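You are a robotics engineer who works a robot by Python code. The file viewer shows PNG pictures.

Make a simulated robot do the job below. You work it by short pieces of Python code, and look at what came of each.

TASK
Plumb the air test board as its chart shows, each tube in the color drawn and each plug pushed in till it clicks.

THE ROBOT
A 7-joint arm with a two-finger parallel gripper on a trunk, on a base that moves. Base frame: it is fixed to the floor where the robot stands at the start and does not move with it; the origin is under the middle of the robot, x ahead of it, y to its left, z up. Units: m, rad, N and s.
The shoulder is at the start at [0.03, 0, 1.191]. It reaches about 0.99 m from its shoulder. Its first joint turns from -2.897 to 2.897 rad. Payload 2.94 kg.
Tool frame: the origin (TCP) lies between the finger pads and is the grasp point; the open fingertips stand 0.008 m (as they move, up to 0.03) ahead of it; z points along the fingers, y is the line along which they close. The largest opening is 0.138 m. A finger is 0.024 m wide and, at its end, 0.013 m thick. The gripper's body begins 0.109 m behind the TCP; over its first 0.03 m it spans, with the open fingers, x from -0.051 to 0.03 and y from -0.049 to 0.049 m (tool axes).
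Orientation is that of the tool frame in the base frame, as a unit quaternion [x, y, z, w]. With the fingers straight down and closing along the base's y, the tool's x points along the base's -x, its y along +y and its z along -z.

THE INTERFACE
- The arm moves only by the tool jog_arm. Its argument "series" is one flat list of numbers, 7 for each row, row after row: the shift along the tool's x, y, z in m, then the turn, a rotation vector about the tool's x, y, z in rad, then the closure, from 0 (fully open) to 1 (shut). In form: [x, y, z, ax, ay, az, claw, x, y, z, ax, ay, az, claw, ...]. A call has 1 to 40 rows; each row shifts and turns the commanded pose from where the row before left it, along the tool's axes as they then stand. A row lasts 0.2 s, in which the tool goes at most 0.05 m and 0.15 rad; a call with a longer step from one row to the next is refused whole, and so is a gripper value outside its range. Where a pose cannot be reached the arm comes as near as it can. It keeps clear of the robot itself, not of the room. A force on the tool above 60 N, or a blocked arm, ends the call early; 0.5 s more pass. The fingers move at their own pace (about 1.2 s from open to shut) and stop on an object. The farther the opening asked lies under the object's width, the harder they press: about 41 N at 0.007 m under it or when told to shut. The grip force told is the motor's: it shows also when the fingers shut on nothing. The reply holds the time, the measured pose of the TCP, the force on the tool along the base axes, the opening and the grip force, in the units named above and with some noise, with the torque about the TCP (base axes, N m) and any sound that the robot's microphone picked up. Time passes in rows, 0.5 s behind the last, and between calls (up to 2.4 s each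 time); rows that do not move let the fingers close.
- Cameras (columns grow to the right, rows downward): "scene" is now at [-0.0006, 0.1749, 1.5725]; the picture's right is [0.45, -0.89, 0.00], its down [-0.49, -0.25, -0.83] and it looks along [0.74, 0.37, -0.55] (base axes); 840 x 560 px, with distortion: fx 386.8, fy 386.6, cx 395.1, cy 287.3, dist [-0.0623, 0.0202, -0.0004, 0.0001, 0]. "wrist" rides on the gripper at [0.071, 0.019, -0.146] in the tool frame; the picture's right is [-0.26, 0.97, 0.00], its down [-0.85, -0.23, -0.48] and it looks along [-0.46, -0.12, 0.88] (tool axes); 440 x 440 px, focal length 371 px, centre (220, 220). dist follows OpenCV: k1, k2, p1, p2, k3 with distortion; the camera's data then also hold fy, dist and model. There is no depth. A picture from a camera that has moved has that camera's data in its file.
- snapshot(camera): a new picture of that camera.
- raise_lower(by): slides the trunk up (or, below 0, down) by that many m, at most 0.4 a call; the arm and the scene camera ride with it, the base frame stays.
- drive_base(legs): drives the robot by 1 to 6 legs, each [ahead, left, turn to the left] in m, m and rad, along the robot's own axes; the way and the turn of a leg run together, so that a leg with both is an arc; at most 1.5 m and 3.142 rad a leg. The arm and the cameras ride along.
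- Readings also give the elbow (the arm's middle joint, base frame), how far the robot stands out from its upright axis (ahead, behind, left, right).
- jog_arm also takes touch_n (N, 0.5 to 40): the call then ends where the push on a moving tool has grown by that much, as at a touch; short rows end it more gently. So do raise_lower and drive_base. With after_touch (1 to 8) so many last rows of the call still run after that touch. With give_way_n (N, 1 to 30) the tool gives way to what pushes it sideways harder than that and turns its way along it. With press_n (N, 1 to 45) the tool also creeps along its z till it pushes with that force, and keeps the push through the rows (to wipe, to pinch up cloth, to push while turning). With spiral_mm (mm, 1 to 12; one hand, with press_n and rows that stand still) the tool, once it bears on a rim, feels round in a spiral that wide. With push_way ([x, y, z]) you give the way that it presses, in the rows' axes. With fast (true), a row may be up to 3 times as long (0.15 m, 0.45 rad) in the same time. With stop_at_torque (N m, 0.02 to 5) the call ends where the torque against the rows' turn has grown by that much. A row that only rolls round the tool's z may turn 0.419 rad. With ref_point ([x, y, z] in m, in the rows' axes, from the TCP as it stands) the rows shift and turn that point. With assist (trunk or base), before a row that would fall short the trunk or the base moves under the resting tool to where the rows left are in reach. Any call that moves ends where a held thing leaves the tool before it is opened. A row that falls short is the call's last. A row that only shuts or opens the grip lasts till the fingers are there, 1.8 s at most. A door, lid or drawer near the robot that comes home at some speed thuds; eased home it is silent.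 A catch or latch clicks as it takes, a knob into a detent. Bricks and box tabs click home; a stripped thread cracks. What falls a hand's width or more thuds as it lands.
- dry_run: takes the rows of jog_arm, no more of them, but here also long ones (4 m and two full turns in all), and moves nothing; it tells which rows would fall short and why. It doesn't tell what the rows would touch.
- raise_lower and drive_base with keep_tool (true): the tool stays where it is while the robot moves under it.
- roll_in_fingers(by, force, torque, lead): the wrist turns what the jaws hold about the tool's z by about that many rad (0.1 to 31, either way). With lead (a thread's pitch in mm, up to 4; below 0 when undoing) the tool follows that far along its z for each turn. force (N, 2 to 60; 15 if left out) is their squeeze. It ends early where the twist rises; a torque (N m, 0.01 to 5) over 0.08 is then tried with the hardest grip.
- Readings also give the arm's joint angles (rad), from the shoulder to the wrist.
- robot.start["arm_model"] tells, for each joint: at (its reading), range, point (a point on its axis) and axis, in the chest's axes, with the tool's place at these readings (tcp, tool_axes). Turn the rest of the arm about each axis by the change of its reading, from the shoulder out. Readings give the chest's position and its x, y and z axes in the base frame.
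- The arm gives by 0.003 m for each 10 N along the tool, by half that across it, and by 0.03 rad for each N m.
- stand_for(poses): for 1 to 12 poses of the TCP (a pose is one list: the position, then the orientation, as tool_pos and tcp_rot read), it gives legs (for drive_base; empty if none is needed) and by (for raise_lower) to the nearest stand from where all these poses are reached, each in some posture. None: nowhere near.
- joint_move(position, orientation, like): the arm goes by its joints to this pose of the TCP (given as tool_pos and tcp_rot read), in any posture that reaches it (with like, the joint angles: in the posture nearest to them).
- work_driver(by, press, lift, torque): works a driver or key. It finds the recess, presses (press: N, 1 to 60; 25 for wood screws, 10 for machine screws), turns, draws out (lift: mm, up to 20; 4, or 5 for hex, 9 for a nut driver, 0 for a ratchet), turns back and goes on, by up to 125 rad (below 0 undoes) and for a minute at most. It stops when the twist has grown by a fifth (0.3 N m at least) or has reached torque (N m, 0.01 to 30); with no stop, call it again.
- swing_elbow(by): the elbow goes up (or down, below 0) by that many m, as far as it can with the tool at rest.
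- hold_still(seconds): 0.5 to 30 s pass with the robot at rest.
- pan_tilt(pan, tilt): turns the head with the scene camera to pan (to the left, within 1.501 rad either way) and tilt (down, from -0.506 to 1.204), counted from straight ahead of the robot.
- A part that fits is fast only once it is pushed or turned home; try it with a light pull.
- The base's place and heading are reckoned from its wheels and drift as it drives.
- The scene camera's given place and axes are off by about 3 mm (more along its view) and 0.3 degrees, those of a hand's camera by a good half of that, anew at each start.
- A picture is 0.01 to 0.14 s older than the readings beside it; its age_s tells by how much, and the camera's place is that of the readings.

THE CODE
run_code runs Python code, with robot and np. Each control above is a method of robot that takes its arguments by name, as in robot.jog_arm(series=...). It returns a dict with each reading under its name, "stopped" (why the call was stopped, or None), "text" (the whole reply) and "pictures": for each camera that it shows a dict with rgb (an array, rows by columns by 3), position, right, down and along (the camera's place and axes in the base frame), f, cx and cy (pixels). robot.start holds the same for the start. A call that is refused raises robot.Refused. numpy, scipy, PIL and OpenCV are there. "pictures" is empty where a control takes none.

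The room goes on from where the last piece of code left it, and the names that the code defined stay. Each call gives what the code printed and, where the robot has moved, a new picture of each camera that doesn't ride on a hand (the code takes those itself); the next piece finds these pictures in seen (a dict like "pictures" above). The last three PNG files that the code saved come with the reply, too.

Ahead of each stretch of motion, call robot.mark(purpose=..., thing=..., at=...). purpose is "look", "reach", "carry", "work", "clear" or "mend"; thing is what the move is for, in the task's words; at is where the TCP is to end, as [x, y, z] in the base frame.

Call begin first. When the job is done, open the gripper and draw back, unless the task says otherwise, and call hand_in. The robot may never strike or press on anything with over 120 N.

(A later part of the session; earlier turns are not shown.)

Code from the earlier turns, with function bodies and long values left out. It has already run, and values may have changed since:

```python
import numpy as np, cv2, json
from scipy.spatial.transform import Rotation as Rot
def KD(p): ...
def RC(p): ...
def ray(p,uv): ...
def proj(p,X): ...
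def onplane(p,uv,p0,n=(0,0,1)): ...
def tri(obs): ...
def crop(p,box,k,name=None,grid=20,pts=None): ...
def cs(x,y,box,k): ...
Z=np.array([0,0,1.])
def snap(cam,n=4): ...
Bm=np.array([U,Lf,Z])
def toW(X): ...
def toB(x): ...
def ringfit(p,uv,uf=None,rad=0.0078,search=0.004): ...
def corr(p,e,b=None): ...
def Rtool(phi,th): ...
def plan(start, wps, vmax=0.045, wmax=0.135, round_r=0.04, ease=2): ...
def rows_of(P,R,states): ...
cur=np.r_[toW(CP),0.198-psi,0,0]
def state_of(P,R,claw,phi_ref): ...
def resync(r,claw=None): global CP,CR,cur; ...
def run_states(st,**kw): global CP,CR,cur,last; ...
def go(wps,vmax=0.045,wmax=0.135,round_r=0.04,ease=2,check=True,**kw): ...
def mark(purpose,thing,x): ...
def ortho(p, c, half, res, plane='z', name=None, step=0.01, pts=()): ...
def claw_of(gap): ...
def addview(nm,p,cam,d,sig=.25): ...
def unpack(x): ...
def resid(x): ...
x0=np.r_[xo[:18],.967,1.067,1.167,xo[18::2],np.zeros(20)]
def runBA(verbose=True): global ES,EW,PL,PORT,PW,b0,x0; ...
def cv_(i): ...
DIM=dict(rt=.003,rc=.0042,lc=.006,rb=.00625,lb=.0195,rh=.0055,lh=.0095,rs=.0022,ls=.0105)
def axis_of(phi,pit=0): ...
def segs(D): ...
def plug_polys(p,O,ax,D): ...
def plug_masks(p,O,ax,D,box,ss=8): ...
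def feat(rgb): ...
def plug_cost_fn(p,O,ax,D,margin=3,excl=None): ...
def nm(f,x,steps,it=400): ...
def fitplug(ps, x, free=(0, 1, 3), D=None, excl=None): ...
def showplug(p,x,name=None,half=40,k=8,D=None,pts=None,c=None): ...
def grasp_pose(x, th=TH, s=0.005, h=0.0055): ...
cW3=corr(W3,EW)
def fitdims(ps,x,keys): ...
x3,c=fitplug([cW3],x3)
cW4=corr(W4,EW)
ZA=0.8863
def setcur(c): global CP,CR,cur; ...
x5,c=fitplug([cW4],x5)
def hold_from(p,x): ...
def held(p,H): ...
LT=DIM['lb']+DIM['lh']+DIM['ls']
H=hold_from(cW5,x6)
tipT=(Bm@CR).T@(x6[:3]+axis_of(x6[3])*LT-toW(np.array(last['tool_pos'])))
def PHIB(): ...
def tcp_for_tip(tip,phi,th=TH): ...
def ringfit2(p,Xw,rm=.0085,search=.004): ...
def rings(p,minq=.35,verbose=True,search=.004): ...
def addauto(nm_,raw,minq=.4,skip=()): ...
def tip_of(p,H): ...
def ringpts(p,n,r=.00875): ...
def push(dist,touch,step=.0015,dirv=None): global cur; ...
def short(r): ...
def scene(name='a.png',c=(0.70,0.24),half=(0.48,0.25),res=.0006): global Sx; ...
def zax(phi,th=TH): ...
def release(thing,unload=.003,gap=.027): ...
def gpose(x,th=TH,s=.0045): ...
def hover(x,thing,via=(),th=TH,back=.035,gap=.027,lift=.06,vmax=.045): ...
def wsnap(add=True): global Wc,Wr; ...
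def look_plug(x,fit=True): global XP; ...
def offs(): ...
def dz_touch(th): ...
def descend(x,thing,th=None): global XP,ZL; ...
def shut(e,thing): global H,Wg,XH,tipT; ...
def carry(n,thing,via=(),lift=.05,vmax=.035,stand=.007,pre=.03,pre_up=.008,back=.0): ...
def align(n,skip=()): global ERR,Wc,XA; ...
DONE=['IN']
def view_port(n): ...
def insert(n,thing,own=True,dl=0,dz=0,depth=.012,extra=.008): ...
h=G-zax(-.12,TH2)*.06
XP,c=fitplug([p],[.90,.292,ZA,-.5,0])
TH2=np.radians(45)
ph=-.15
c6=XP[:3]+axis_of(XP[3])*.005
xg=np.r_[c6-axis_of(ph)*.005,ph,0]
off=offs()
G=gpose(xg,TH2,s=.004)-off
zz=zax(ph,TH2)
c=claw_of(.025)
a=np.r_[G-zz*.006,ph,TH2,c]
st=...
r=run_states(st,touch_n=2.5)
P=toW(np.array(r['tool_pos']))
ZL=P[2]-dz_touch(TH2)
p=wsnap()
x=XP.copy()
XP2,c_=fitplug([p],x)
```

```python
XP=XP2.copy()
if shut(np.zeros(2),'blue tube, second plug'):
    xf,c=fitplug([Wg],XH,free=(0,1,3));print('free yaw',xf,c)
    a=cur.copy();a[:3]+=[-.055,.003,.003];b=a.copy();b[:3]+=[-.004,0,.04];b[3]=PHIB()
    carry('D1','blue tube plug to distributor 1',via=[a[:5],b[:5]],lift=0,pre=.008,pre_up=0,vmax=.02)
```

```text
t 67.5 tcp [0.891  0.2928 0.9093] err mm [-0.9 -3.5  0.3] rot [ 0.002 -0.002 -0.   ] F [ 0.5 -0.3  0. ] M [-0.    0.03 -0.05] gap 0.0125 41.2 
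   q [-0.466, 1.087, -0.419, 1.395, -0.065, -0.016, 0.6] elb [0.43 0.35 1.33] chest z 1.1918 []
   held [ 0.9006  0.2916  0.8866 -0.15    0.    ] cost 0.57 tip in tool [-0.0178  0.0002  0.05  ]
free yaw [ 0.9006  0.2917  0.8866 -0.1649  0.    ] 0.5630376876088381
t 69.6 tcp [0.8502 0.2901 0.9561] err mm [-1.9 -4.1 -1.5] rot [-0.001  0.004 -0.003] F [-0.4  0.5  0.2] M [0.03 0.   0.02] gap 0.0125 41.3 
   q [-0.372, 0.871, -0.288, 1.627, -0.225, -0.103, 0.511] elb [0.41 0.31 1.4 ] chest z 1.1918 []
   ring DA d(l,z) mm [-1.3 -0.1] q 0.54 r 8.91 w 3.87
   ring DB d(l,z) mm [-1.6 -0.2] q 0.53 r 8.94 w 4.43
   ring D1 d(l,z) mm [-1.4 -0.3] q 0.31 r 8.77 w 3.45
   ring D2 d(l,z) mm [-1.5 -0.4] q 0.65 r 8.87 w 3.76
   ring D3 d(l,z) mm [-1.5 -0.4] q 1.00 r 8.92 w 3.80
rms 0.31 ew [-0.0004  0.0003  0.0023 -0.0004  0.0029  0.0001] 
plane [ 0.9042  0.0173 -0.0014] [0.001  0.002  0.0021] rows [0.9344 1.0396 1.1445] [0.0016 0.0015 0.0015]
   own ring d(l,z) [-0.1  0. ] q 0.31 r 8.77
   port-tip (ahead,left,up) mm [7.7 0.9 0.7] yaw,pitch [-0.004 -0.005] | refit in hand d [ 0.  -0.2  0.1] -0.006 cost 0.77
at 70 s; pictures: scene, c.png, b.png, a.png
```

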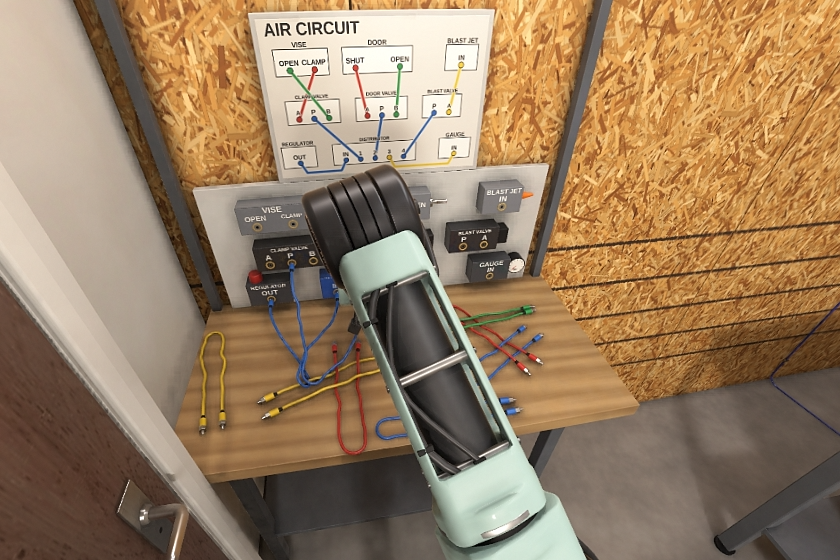

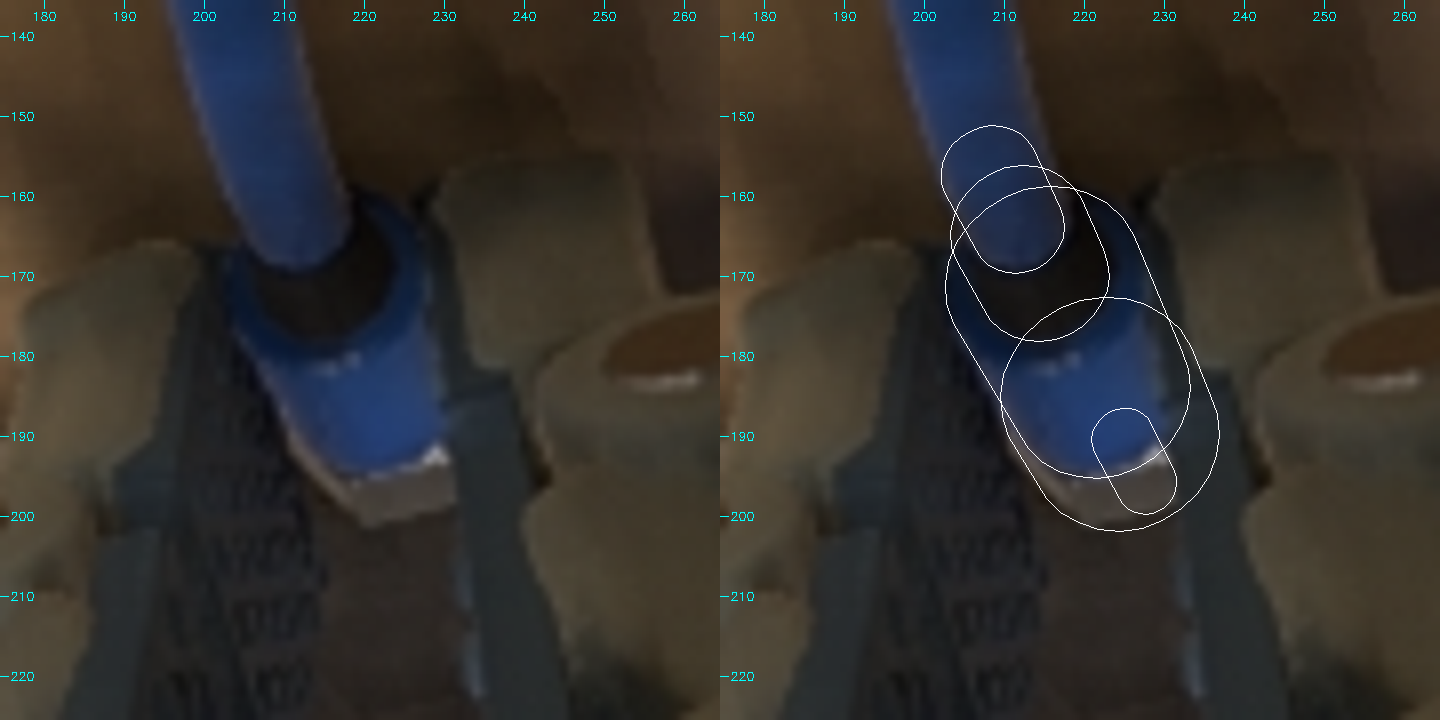

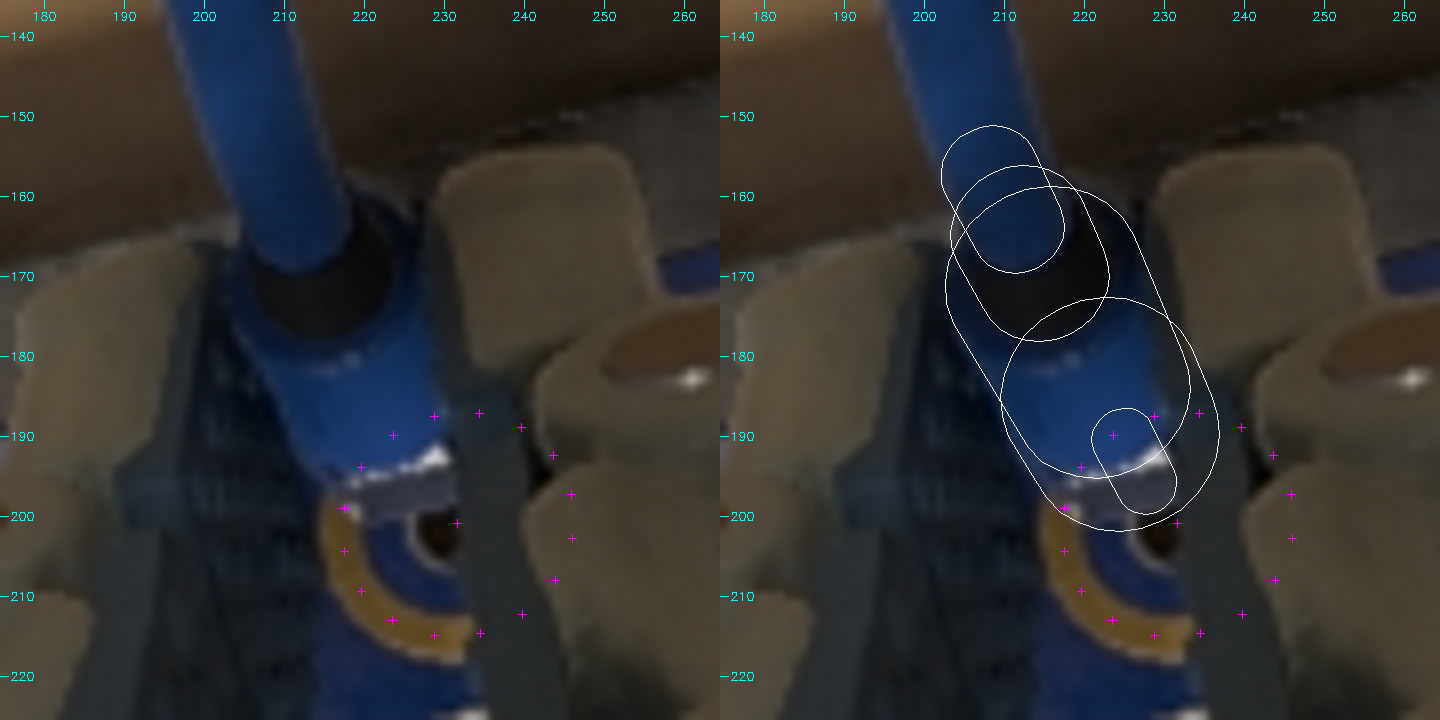

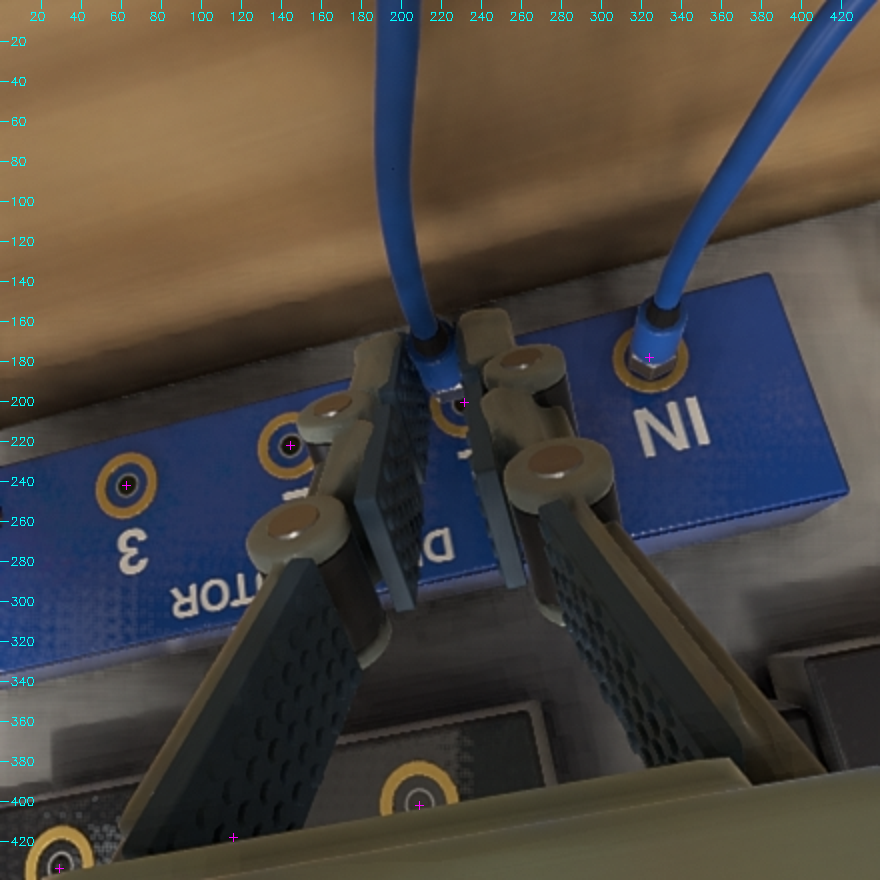

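```python
ok=insert('D1','blue plug in distributor 1',dl=-.0003);print(ok)
scene()
```

```text
correcting (left,up) mm [0.6 0. ]
t 71.4 tcp [0.8631 0.2905 0.9573] err mm [-2.6 -4.  -0.3] rot [-0.001  0.007 -0.003] F [-2.6  0.2  0.4] M [-0.02  0.06  0.  ] gap 0.0125 40.6 
   q [-0.349, 0.894, -0.265, 1.567, -0.232, -0.066, 0.508] elb [0.42 0.3  1.39] chest z 1.1918 []
   depth mm 5.3
t 73.4 tcp [0.8718 0.2917 0.9583] err mm [-7.9 -2.6  0.7] rot [-0.003  0.015 -0.006] F [-13.7   0.6   1.3] M [0.04 0.2  0.01] gap 0.0125 40.8 
   q [-0.321, 0.909, -0.236, 1.518, -0.243, -0.028, 0.499] elb [0.42 0.3  1.39] chest z 1.1921 ['heard: snap']
   resynced [ 0.8718  0.2917  0.9583 -0.023   0.7704  1.    ]
   depth mm 13.9
t 74.3 tcp [0.8715 0.2917 0.9579] err mm [ 1.4 -2.8  0.3] rot [-0.001  0.002 -0.005] F [ 5.1 -1.3 -3.6] M [ 0.02 -0.06 -0.03] gap 0.0125 40.8 
   q [-0.34, 0.904, -0.258, 1.541, -0.232, -0.056, 0.504] elb [0.42 0.3  1.39] chest z 1.1914 ['mean force: [5.44, 0.62, -2.93]']
   pull 5.5 N, came back 0.3 mm
True
at 74 s; pictures: scene, b.png, a.png
```

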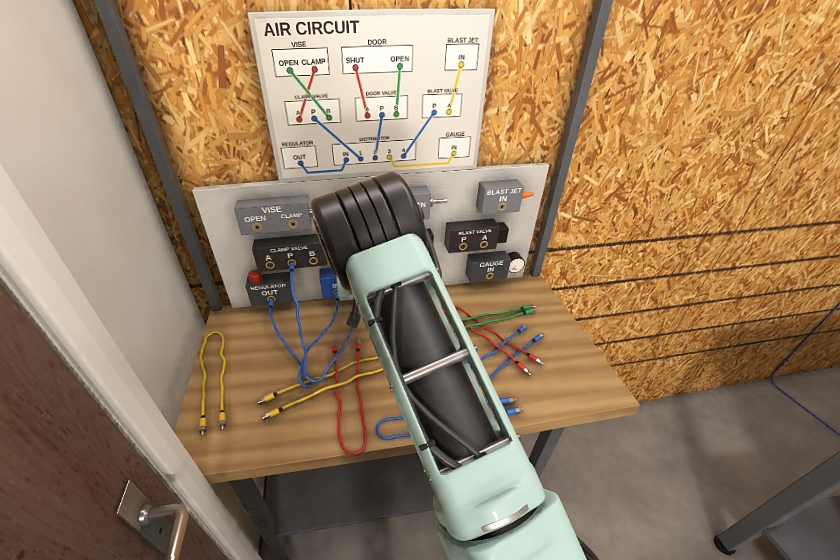

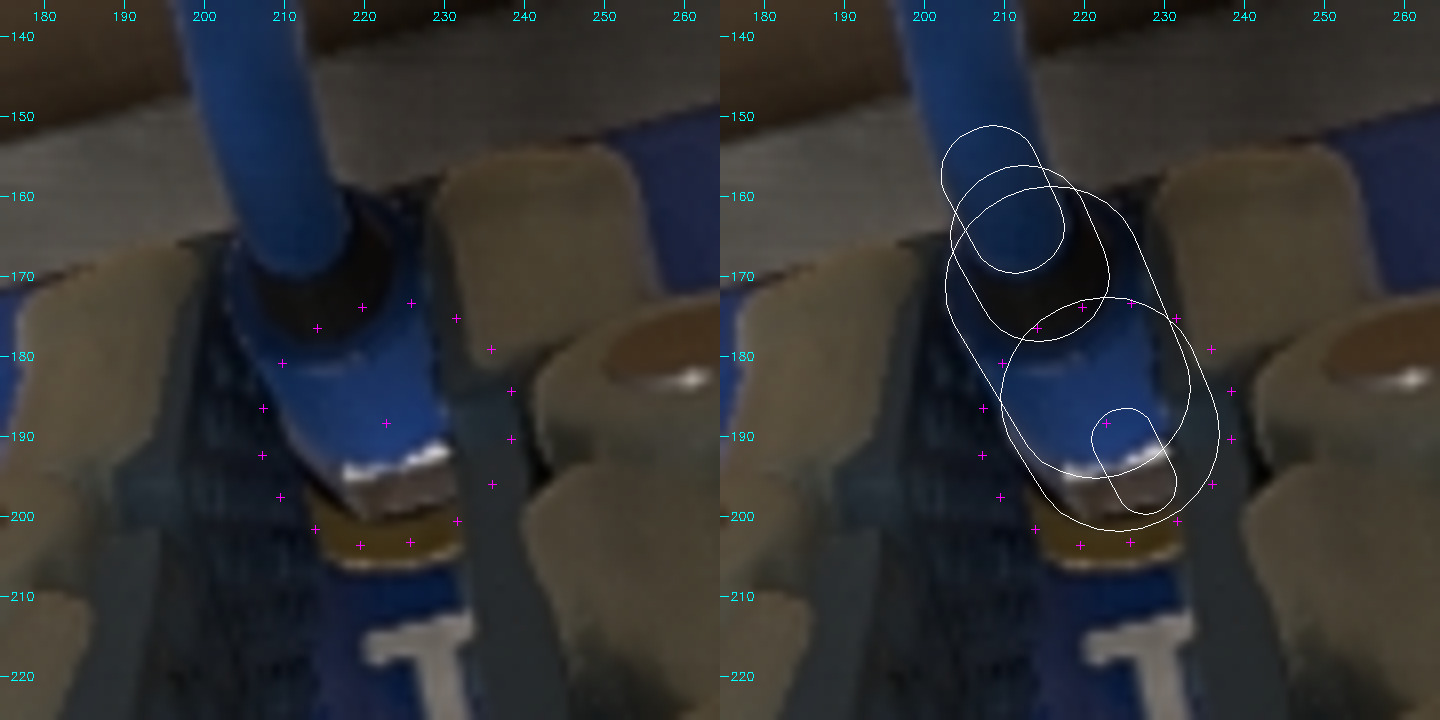

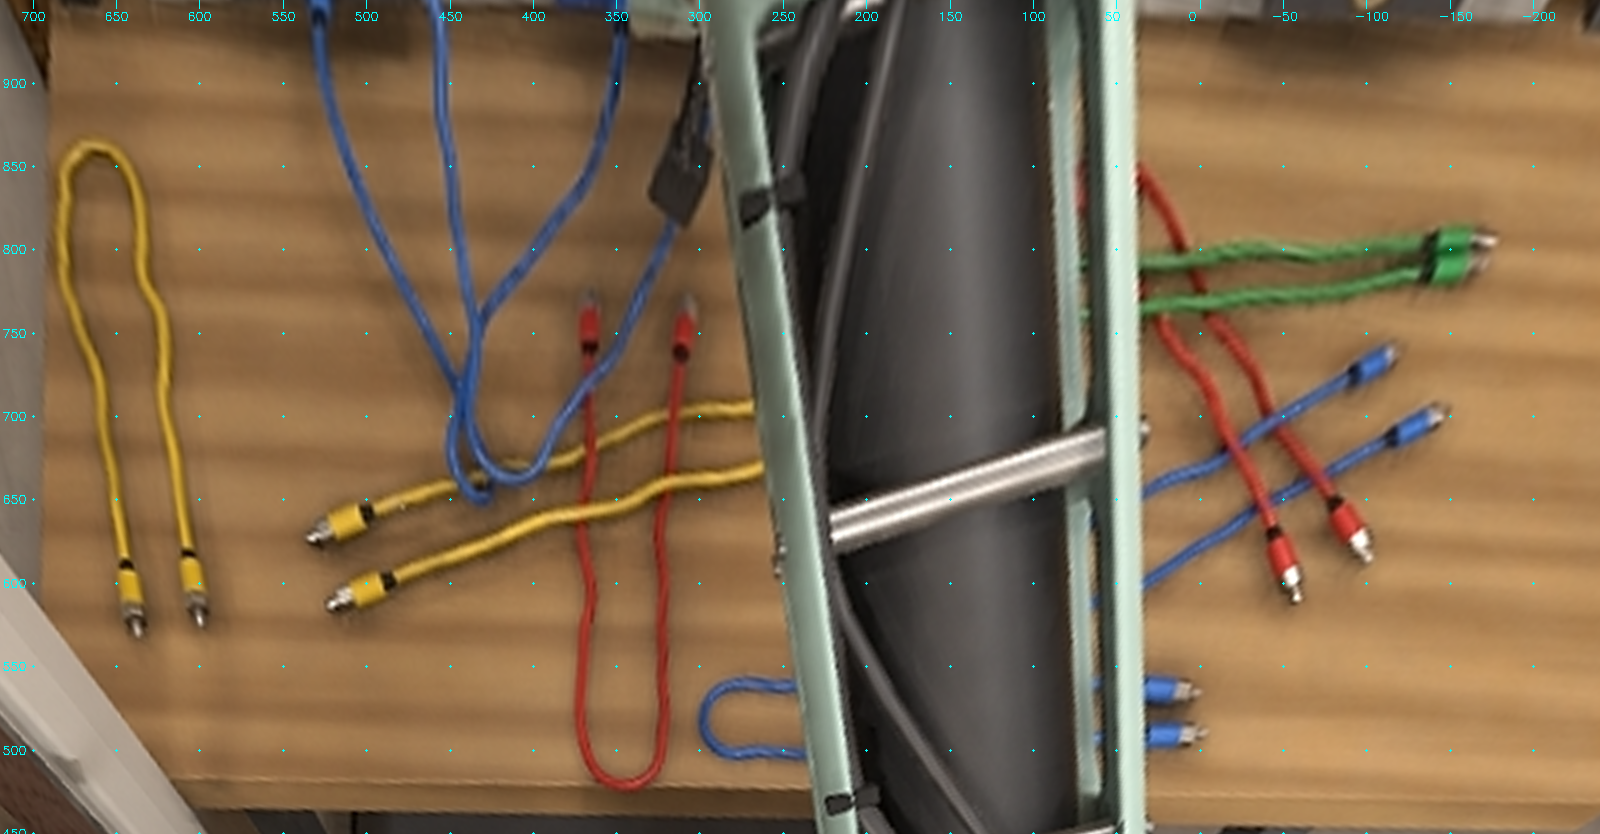

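```python
release('blue plug in distributor 1',unload=.0025,gap=.024)
XP=hover(np.array([.746,.366,ZA,0.0,0]),'red tube for clamp valve A',gap=.024,lift=.07)
```

```text
t 75.2 tcp [0.8706 0.2914 0.9585] err mm [-1.9 -3.   0.9] rot [-0.002  0.002 -0.001] F [ 0.1  0.2 -0.2] M [-0.02  0.    0.  ] gap 0.0238 0.0 
   q [-0.335, 0.902, -0.251, 1.543, -0.237, -0.058, 0.501] elb [0.42 0.3  1.39] chest z 1.1913 []
t 77.2 tcp [0.7224 0.3641 0.9394] err mm [-0.7 -1.9  0.1] rot [-0.    -0.002 -0.006] F [-0.1  0.4  0. ] M [ 0.01 -0.   -0.01] gap 0.0238 0.0 
   q [-0.649, 0.731, -0.375, 1.92, -0.122, -0.044, 0.55] elb [0.35 0.36 1.44] chest z 1.1913 []
plug [ 0.7455  0.3663  0.8863 -0.0051  0.    ] cost 0.40 moved mm [-0.5  0.3]
at 77 s; pictures: scene, b.png, a.png
```

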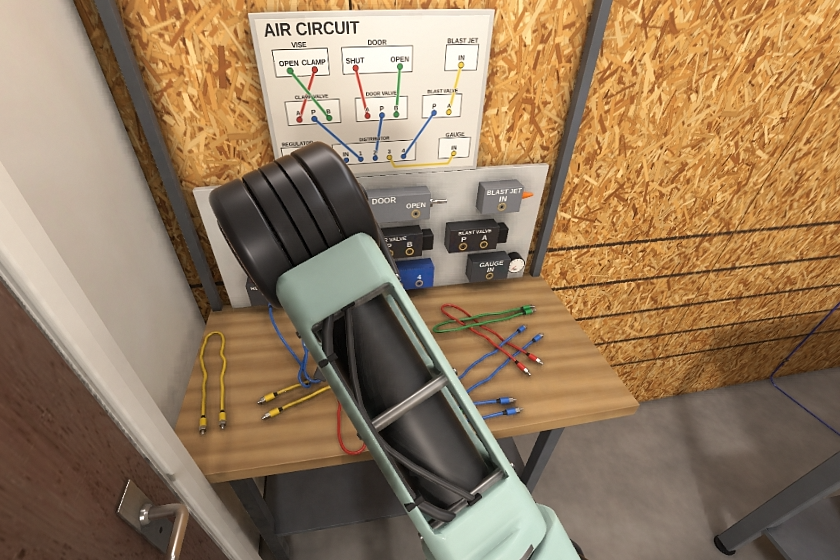

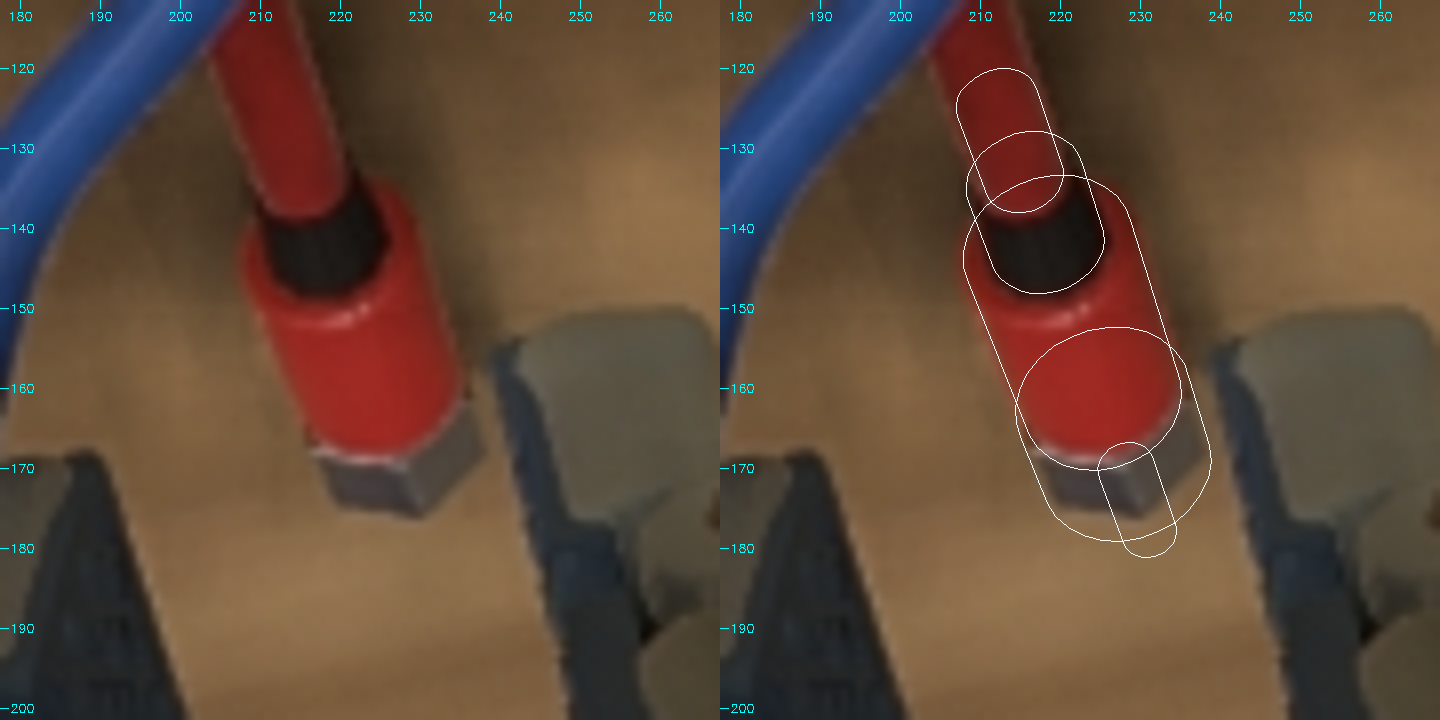

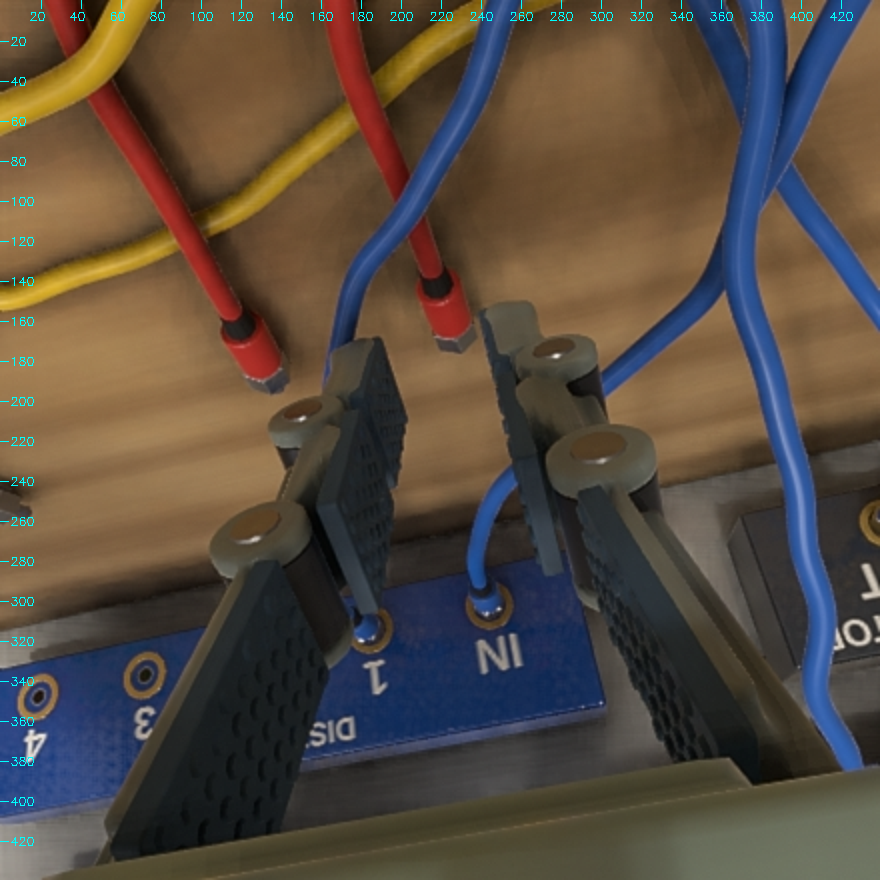

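```python
def fitlying(p,x,z0):
    # pitch free; nose down rests on the hex, nose up on the body's rear edge
    x=np.array(x,float)
    def full(y): return np.array([y[0],y[1],z0+max(0,-y[3])*.028,y[2],y[3]])
    y=x[[0,1,3,4]]
    for margin in (5,3):
        z=full(y);g=plug_cost_fn(p,z[:3],axis_of(z[3],z[4]),DIM,margin)
        def f(y): z=full(y);return g(z[:3],axis_of(z[3],z[4]),DIM)
        best=None
        for p0 in (y[3],y[3]-.08):
            y0=y.copy();y0[3]=p0
            r=nm(f,y0,[.001,.001,.04,.05],600)
            if best is None or r[1]<best[1]: best=r
        y,c=best
    return full(y),c
xq,c=fitlying(Wc,XP,ZA);print(xq,c);showplug(Wc,xq,'b.png',half=45)
print('flat reference',fitlying(cW3,x3,ZA),fitlying(cW4,x5,ZA))
ortho(Wc,[.745,.35,.891],.06,.00015,name='a.png')
Sx=corr(snap('scene',2),ES+x0[61+6*5:67+6*5])
```

```text
[ 0.7419  0.3667  0.8892 -0.0102 -0.1037] 0.2800903822829855
flat reference (array([0.869 , 0.5787, 0.8863, 0.3301, 0.0014]), np.float64(0.22398172094631066)) (array([0.8681, 0.5779, 0.8863, 0.3339, 0.014 ]), np.float64(0.31197860650735354))
at 77 s; pictures: b.png, a.png
```

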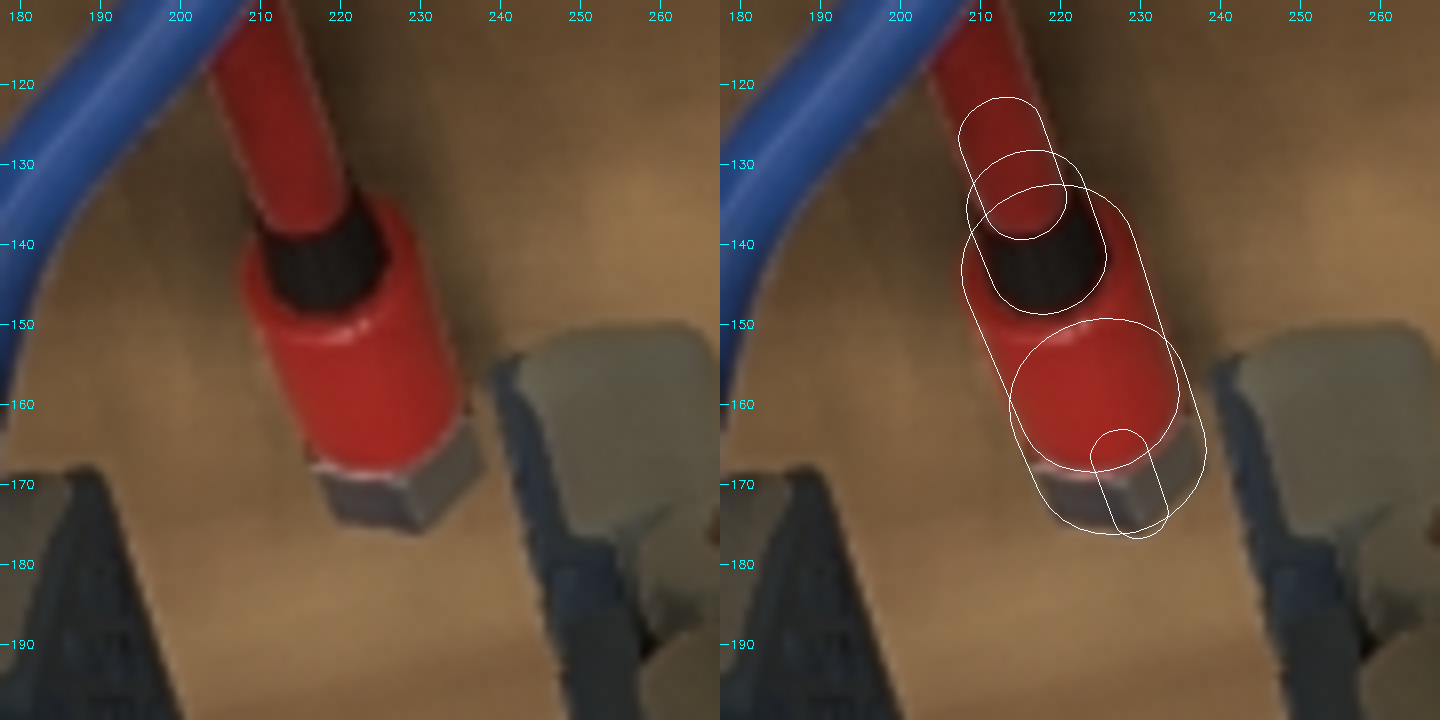

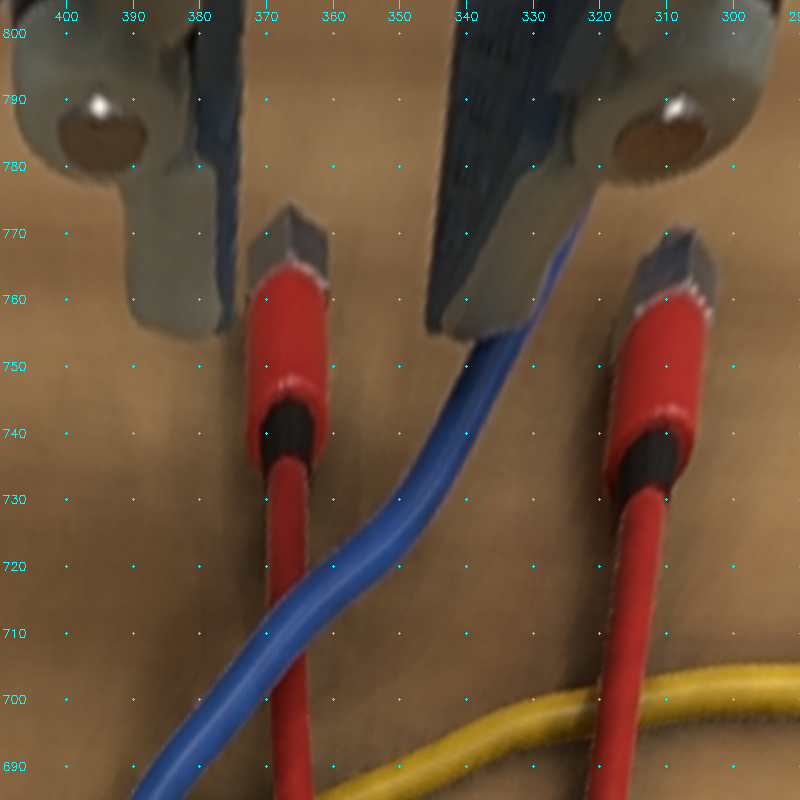

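```python
def descend(x,thing,th=None,s=.0045,left=0,phi=None):
    global XP,ZL
    th=cur[4] if th is None else th;phi=x[3] if phi is None else phi
    def gp(x):
        c=x[:3]+axis_of(x[3])*.006-axis_of(phi)*.006
        return gpose(np.r_[c,phi,0],th,s)
    off=offs();G=gp(x)-off+np.cross(Z,axis_of(phi))*left;c=cur[5]
    mark('reach',thing,G)
    a=np.r_[G+Z*.004,phi,th,c];m=np.r_[G+Z*.016-axis_of(phi)*.004,phi,th,c]
    st=np.vstack([plan(cur,[m,a],vmax=.005,wmax=.03,ease=0,round_r=.008),plan(a,[np.r_[G-Z*.005,phi,th,c]],vmax=.0013,ease=0)])
    r=run_states(st,touch_n=2.5)
    P=toW(np.array(r['tool_pos']));setcur(np.r_[P-off,phi,th,c])
    ZL=P[2]-dz_touch(th);print('   touch',bool(r['stopped']),'plug axis z by touch',round(ZL,4))
    ok=bool(r['stopped']) and abs(ZL-ZA)<.003
    p=wsnap();x=x.copy()
    XP,cst=fitlying(p,x,ZL if ok else ZA)
    e=gp(XP)-P;ax=axis_of(cur[3]);e=np.array([e@ax,e@np.cross(Z,ax)])
    print('   plug',XP,'cost %.2f'%cst,'want shift (along,left) mm',(e*1e3).round(1),'yaw diff %.3f'%(XP[3]-cur[3]))
    showplug(p,XP,'b.png',half=45);crop(p,(0,0,440,440),2,'a.png')
    return ok and abs(e[1])<.004 and abs(e[0])<.005 and cst<.6,e
def shut(e,thing):
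    global H,tipT,XH,Wg,THI
    a=cur.copy();ax=axis_of(cur[3]);mv=abs(e[0])>.0015 or abs(e[1])>.0025
    a[:3]+=Z*.0003+(ax*e[0]+np.cross(Z,ax)*e[1] if mv else 0)
    b=a.copy();b[5]=1
    r=run_states(np.array([a,b,b] if mv else [b,b]))
    p=wsnap();Wg=p
    x=XP.copy();x[3]=cur[3]
    if abs(x[4])<.025: x[2]-=max(0,-x[4])*.028;x[4]=0
    P=toW(np.array(r['tool_pos']));lf=np.cross(Z,ax);x[:3]+=lf*((P-x[:3])@lf+.0005)
    XH,c=fitplug([p],x,free=(0,1));H=hold_from(p,XH)
    xf,c2=fitplug([p],XH,free=(0,1,4))
    Rm=Bm@Rot.from_quat(r['tcp_rot']).as_matrix();THI=cur[4]-XH[4]
    tipT=Rm.T@(XH[:3]+axis_of(XH[3],XH[4])*LT-P);print('   held',XH,'cost %.2f'%c,'free pitch %.3f'%xf[4],'tip in tool',tipT)
    showplug(p,XH,'c.png',half=45)
    return 0.0105<r['finger_gap']<0.0145
def carry(n,thing,via=(),lift=.05,vmax=.035,stand=.008,pre=.03,pre_up=.008,back=.0,wmax=.135):
    pb=PHIB();nb=axis_of(pb);th=THI;off=offs()
    T=tcp_for_tip(PW[n]-nb*stand,pb,th)-off
    mark('carry',thing,T)
    wps=[]
    if lift: a=cur.copy();a[:3]+=Z*lift-axis_of(a[3])*back;wps.append(a)
    wps+=[np.r_[v,1] if len(v)==5 else np.r_[v,th,1] for v in via]
    wps+=[np.r_[T-nb*pre+Z*pre_up,pb,th,1],np.r_[T,pb,th,1]]
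    r=go(wps,vmax=vmax,wmax=wmax,ease=3,round_r=.03)
    if r['stopped']: return
    return align(n)
ok,e=descend(xq,'red tube for clamp valve A',s=.0055,left=.0015)
if ok and shut(e*[1,.0],'red tube for clamp valve A'):
    carry('CA','red tube plug to clamp valve A',lift=0,via=[[.72,.38,1.03,0],[.725,.55,1.05,-.2],[.79,.545,1.065,-.15]])
scene('c.png')
```

```text
t 80.3 tcp [0.7397 0.3661 0.9113] err mm [-1.  -4.   5.7] rot [-0.002  0.001 -0.003] F [-0.3  0.5  0.5] M [-0.01  0.01  0.04] gap 0.0238 0.1 
   q [-0.625, 0.822, -0.358, 1.843, -0.106, -0.054, 0.559] elb [0.37 0.37 1.41] chest z 1.1913 ['stopped in row 12: the force on the tool changed by as much as was asked; the commanded pose now lies on the r']
   resynced [ 0.7397  0.3661  0.9113 -0.013   0.6103  0.8261]
   touch True plug axis z by touch 0.8868
   plug [ 0.7396  0.3653  0.8895 -0.0021 -0.098 ] cost 0.36 want shift (along,left) mm [-2.  -0.7] yaw diff 0.008
t 81.4 tcp [0.7371 0.3662 0.9097] err mm [-1.3 -1.7 -1.8] rot [-0.002  0.001 -0.003] F [-0.3  0.1  0.2] M [ 0.02 -0.01 -0.04] gap 0.0125 41.1 
   q [-0.63, 0.82, -0.361, 1.85, -0.105, -0.056, 0.559] elb [0.37 0.37 1.42] chest z 1.1913 ['mean force: [-0.26, -0.59, -0.47]']
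   held [ 0.7393  0.3667  0.8895 -0.0102 -0.098 ] cost 0.72 free pitch -0.100 tip in tool [-0.0193  0.0007  0.0426]
t 85.1 tcp [0.8584 0.4962 1.0612] err mm [-1.5 -2.6 -0.1] rot [-0.003 -0.001 -0.003] F [-0.1 -0.4 -0.8] M [ 0.01 -0.    0.03] gap 0.0125 40.9 
   q [-0.784, 0.93, -0.538, 1.182, 0.115, 0.478, 0.501] elb [0.36 0.41 1.38] chest z 1.1913 []
   ring VO d(l,z) mm [-0.   0.4] q 0.31 r 8.79 w 3.38
   ring CB d(l,z) mm [-0.5 -0. ] q 1.00 r 8.87 w 4.59
   ring RO d(l,z) mm [ 0.1 -0.7] q 0.47 r 9.03 w 4.17
rms 0.31 ew [-0.0004  0.0001  0.0023 -0.0005  0.003   0.    ] 
plane [ 0.9042  0.0171 -0.0015] [0.001  0.0019 0.0021] rows [0.9343 1.0395 1.1444] [0.0016 0.0015 0.0014]
   own ring d(l,z) [0.1 0.3] q 0.21 r 8.75
   port-tip (ahead,left,up) mm [ 8.   0.7 -0.9] yaw,pitch [-0.     0.003] | refit in hand d [ 0.   0.  -0.1] -0.007 cost 0.77
at 86 s; pictures: scene, b.png, a.png, c.png
```

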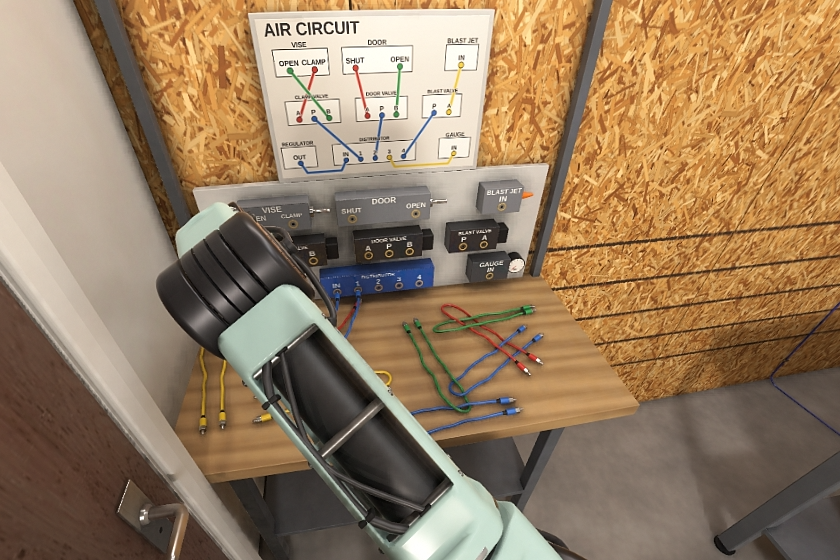

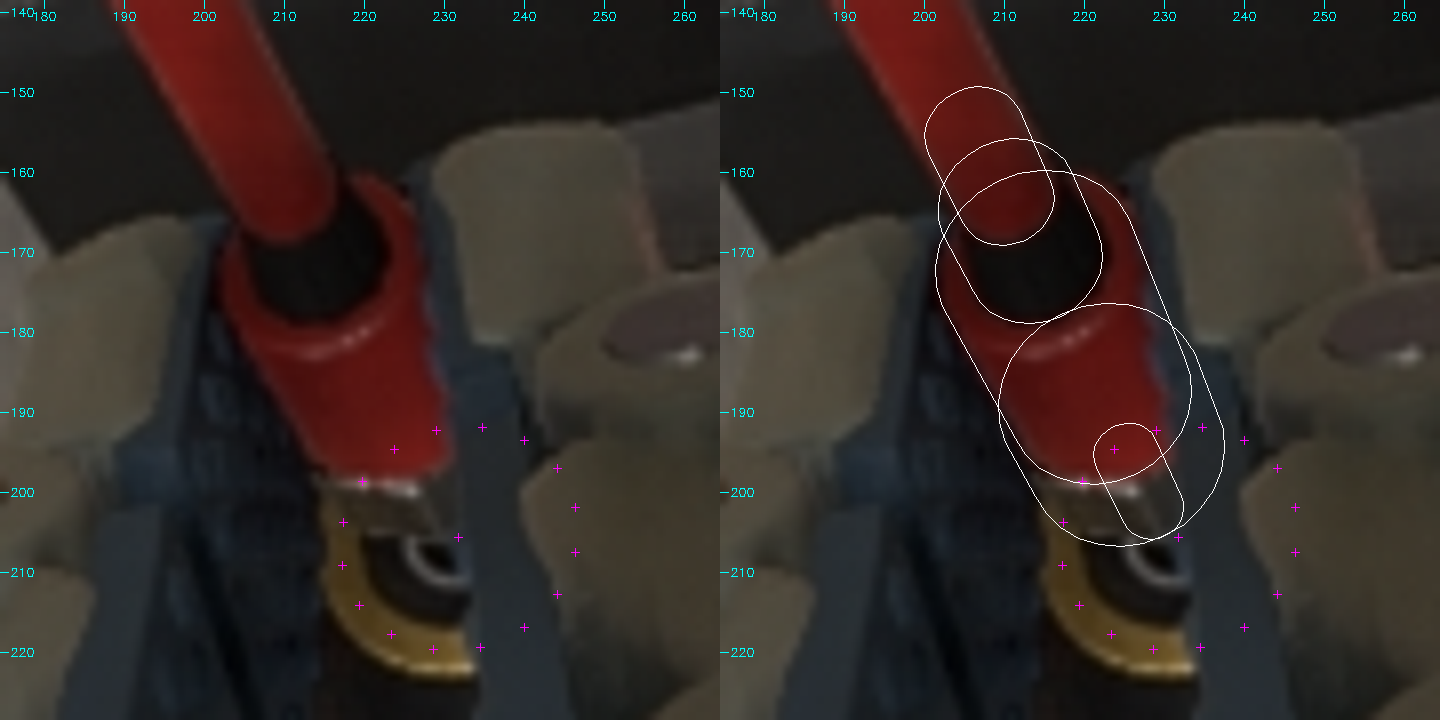

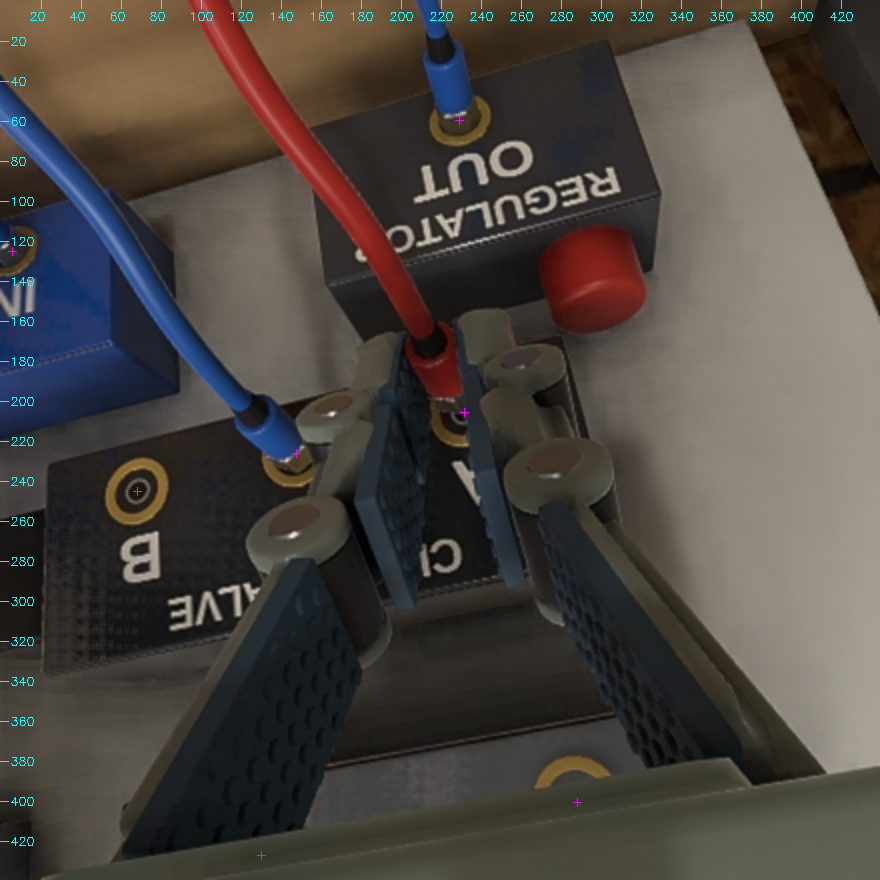

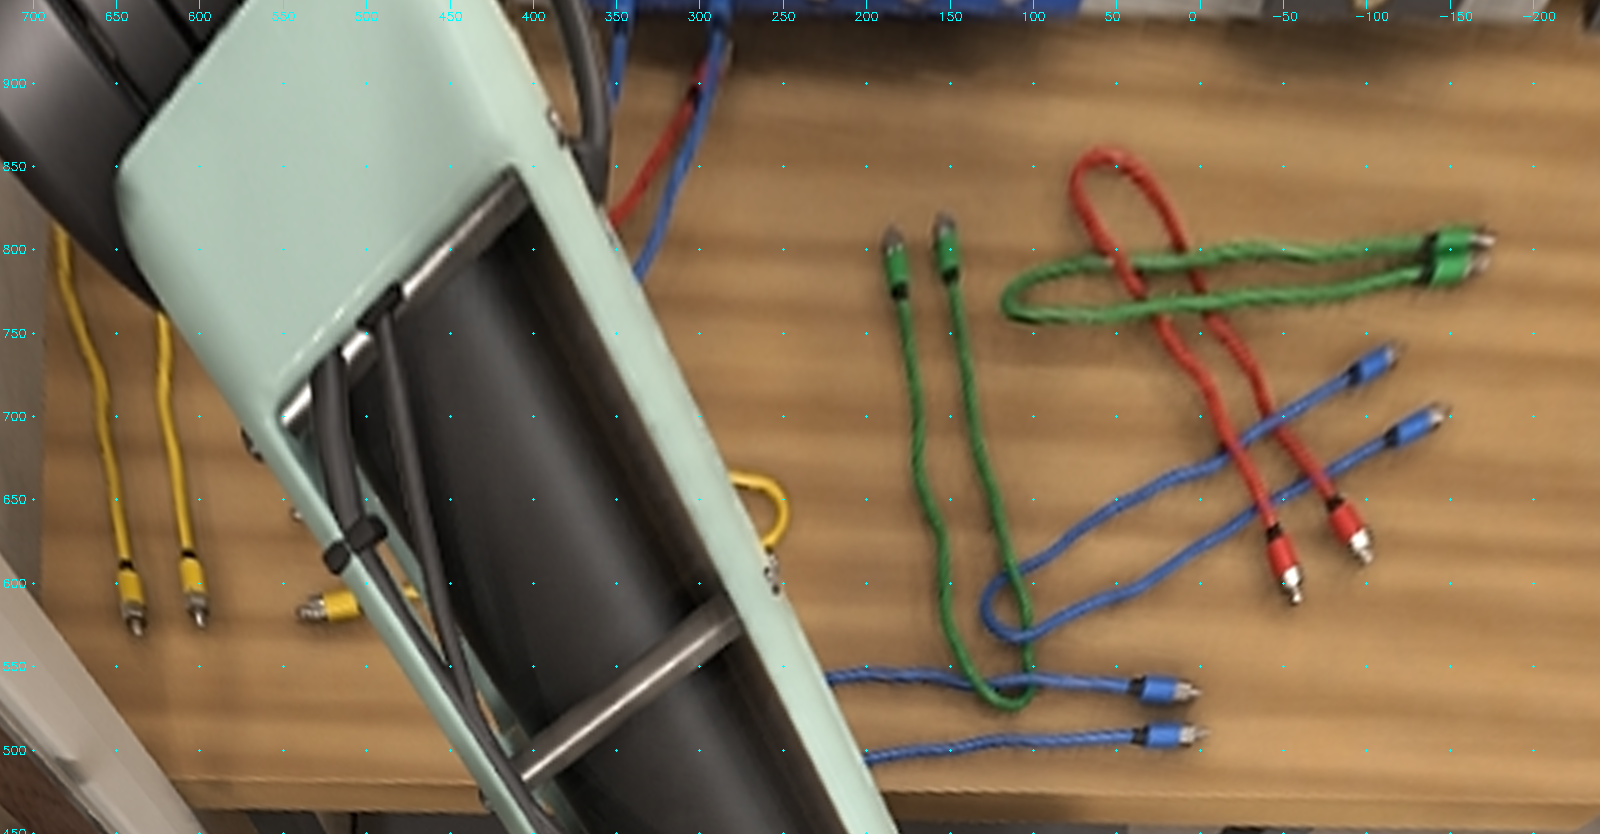

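```python
ok=insert('CA','red plug in clamp valve A',dl=-.0002);print(ok)
scene()
```

```text
correcting (left,up) mm [ 0.5 -1.4]
t 88.3 tcp [0.8712 0.497  1.0611] err mm [-2.8 -2.   1.2] rot [-0.005  0.004 -0.007] F [-4.8 -0.4  1.2] M [-0.01  0.07  0.03] gap 0.0125 40.7 
   q [-0.75, 0.965, -0.525, 1.107, 0.119, 0.515, 0.492] elb [0.37 0.41 1.37] chest z 1.1913 []
   depth mm 4.8
t 90.2 tcp [0.878  0.4974 1.0605] err mm [-9.9 -1.4  0.6] rot [-0.001  0.016 -0.003] F [-18.   -1.6   0.3] M [-0.07  0.31 -0.09] gap 0.0125 40.7 
   q [-0.717, 0.991, -0.504, 1.037, 0.127, 0.56, 0.476] elb [0.39 0.41 1.36] chest z 1.1908 ['heard: snap']
   resynced [ 0.878   0.4974  1.0605 -0.0206  0.693   1.    ]
   depth mm 11.6
t 91.3 tcp [0.877  0.4976 1.0605] err mm [ 1.1 -1.4  0.6] rot [ 0.002 -0.003  0.001] F [ 5.8 -0.1 -0.2] M [ 0.02 -0.13  0.01] gap 0.0125 41.0 
   q [-0.738, 0.972, -0.517, 1.093, 0.12, 0.506, 0.485] elb [0.37 0.41 1.37] chest z 1.1914 ['mean force: [5.19, 1.32, -0.16]']
   pull 5.3 N, came back 1.0 mm
True
at 91 s; pictures: scene, b.png, a.png
```

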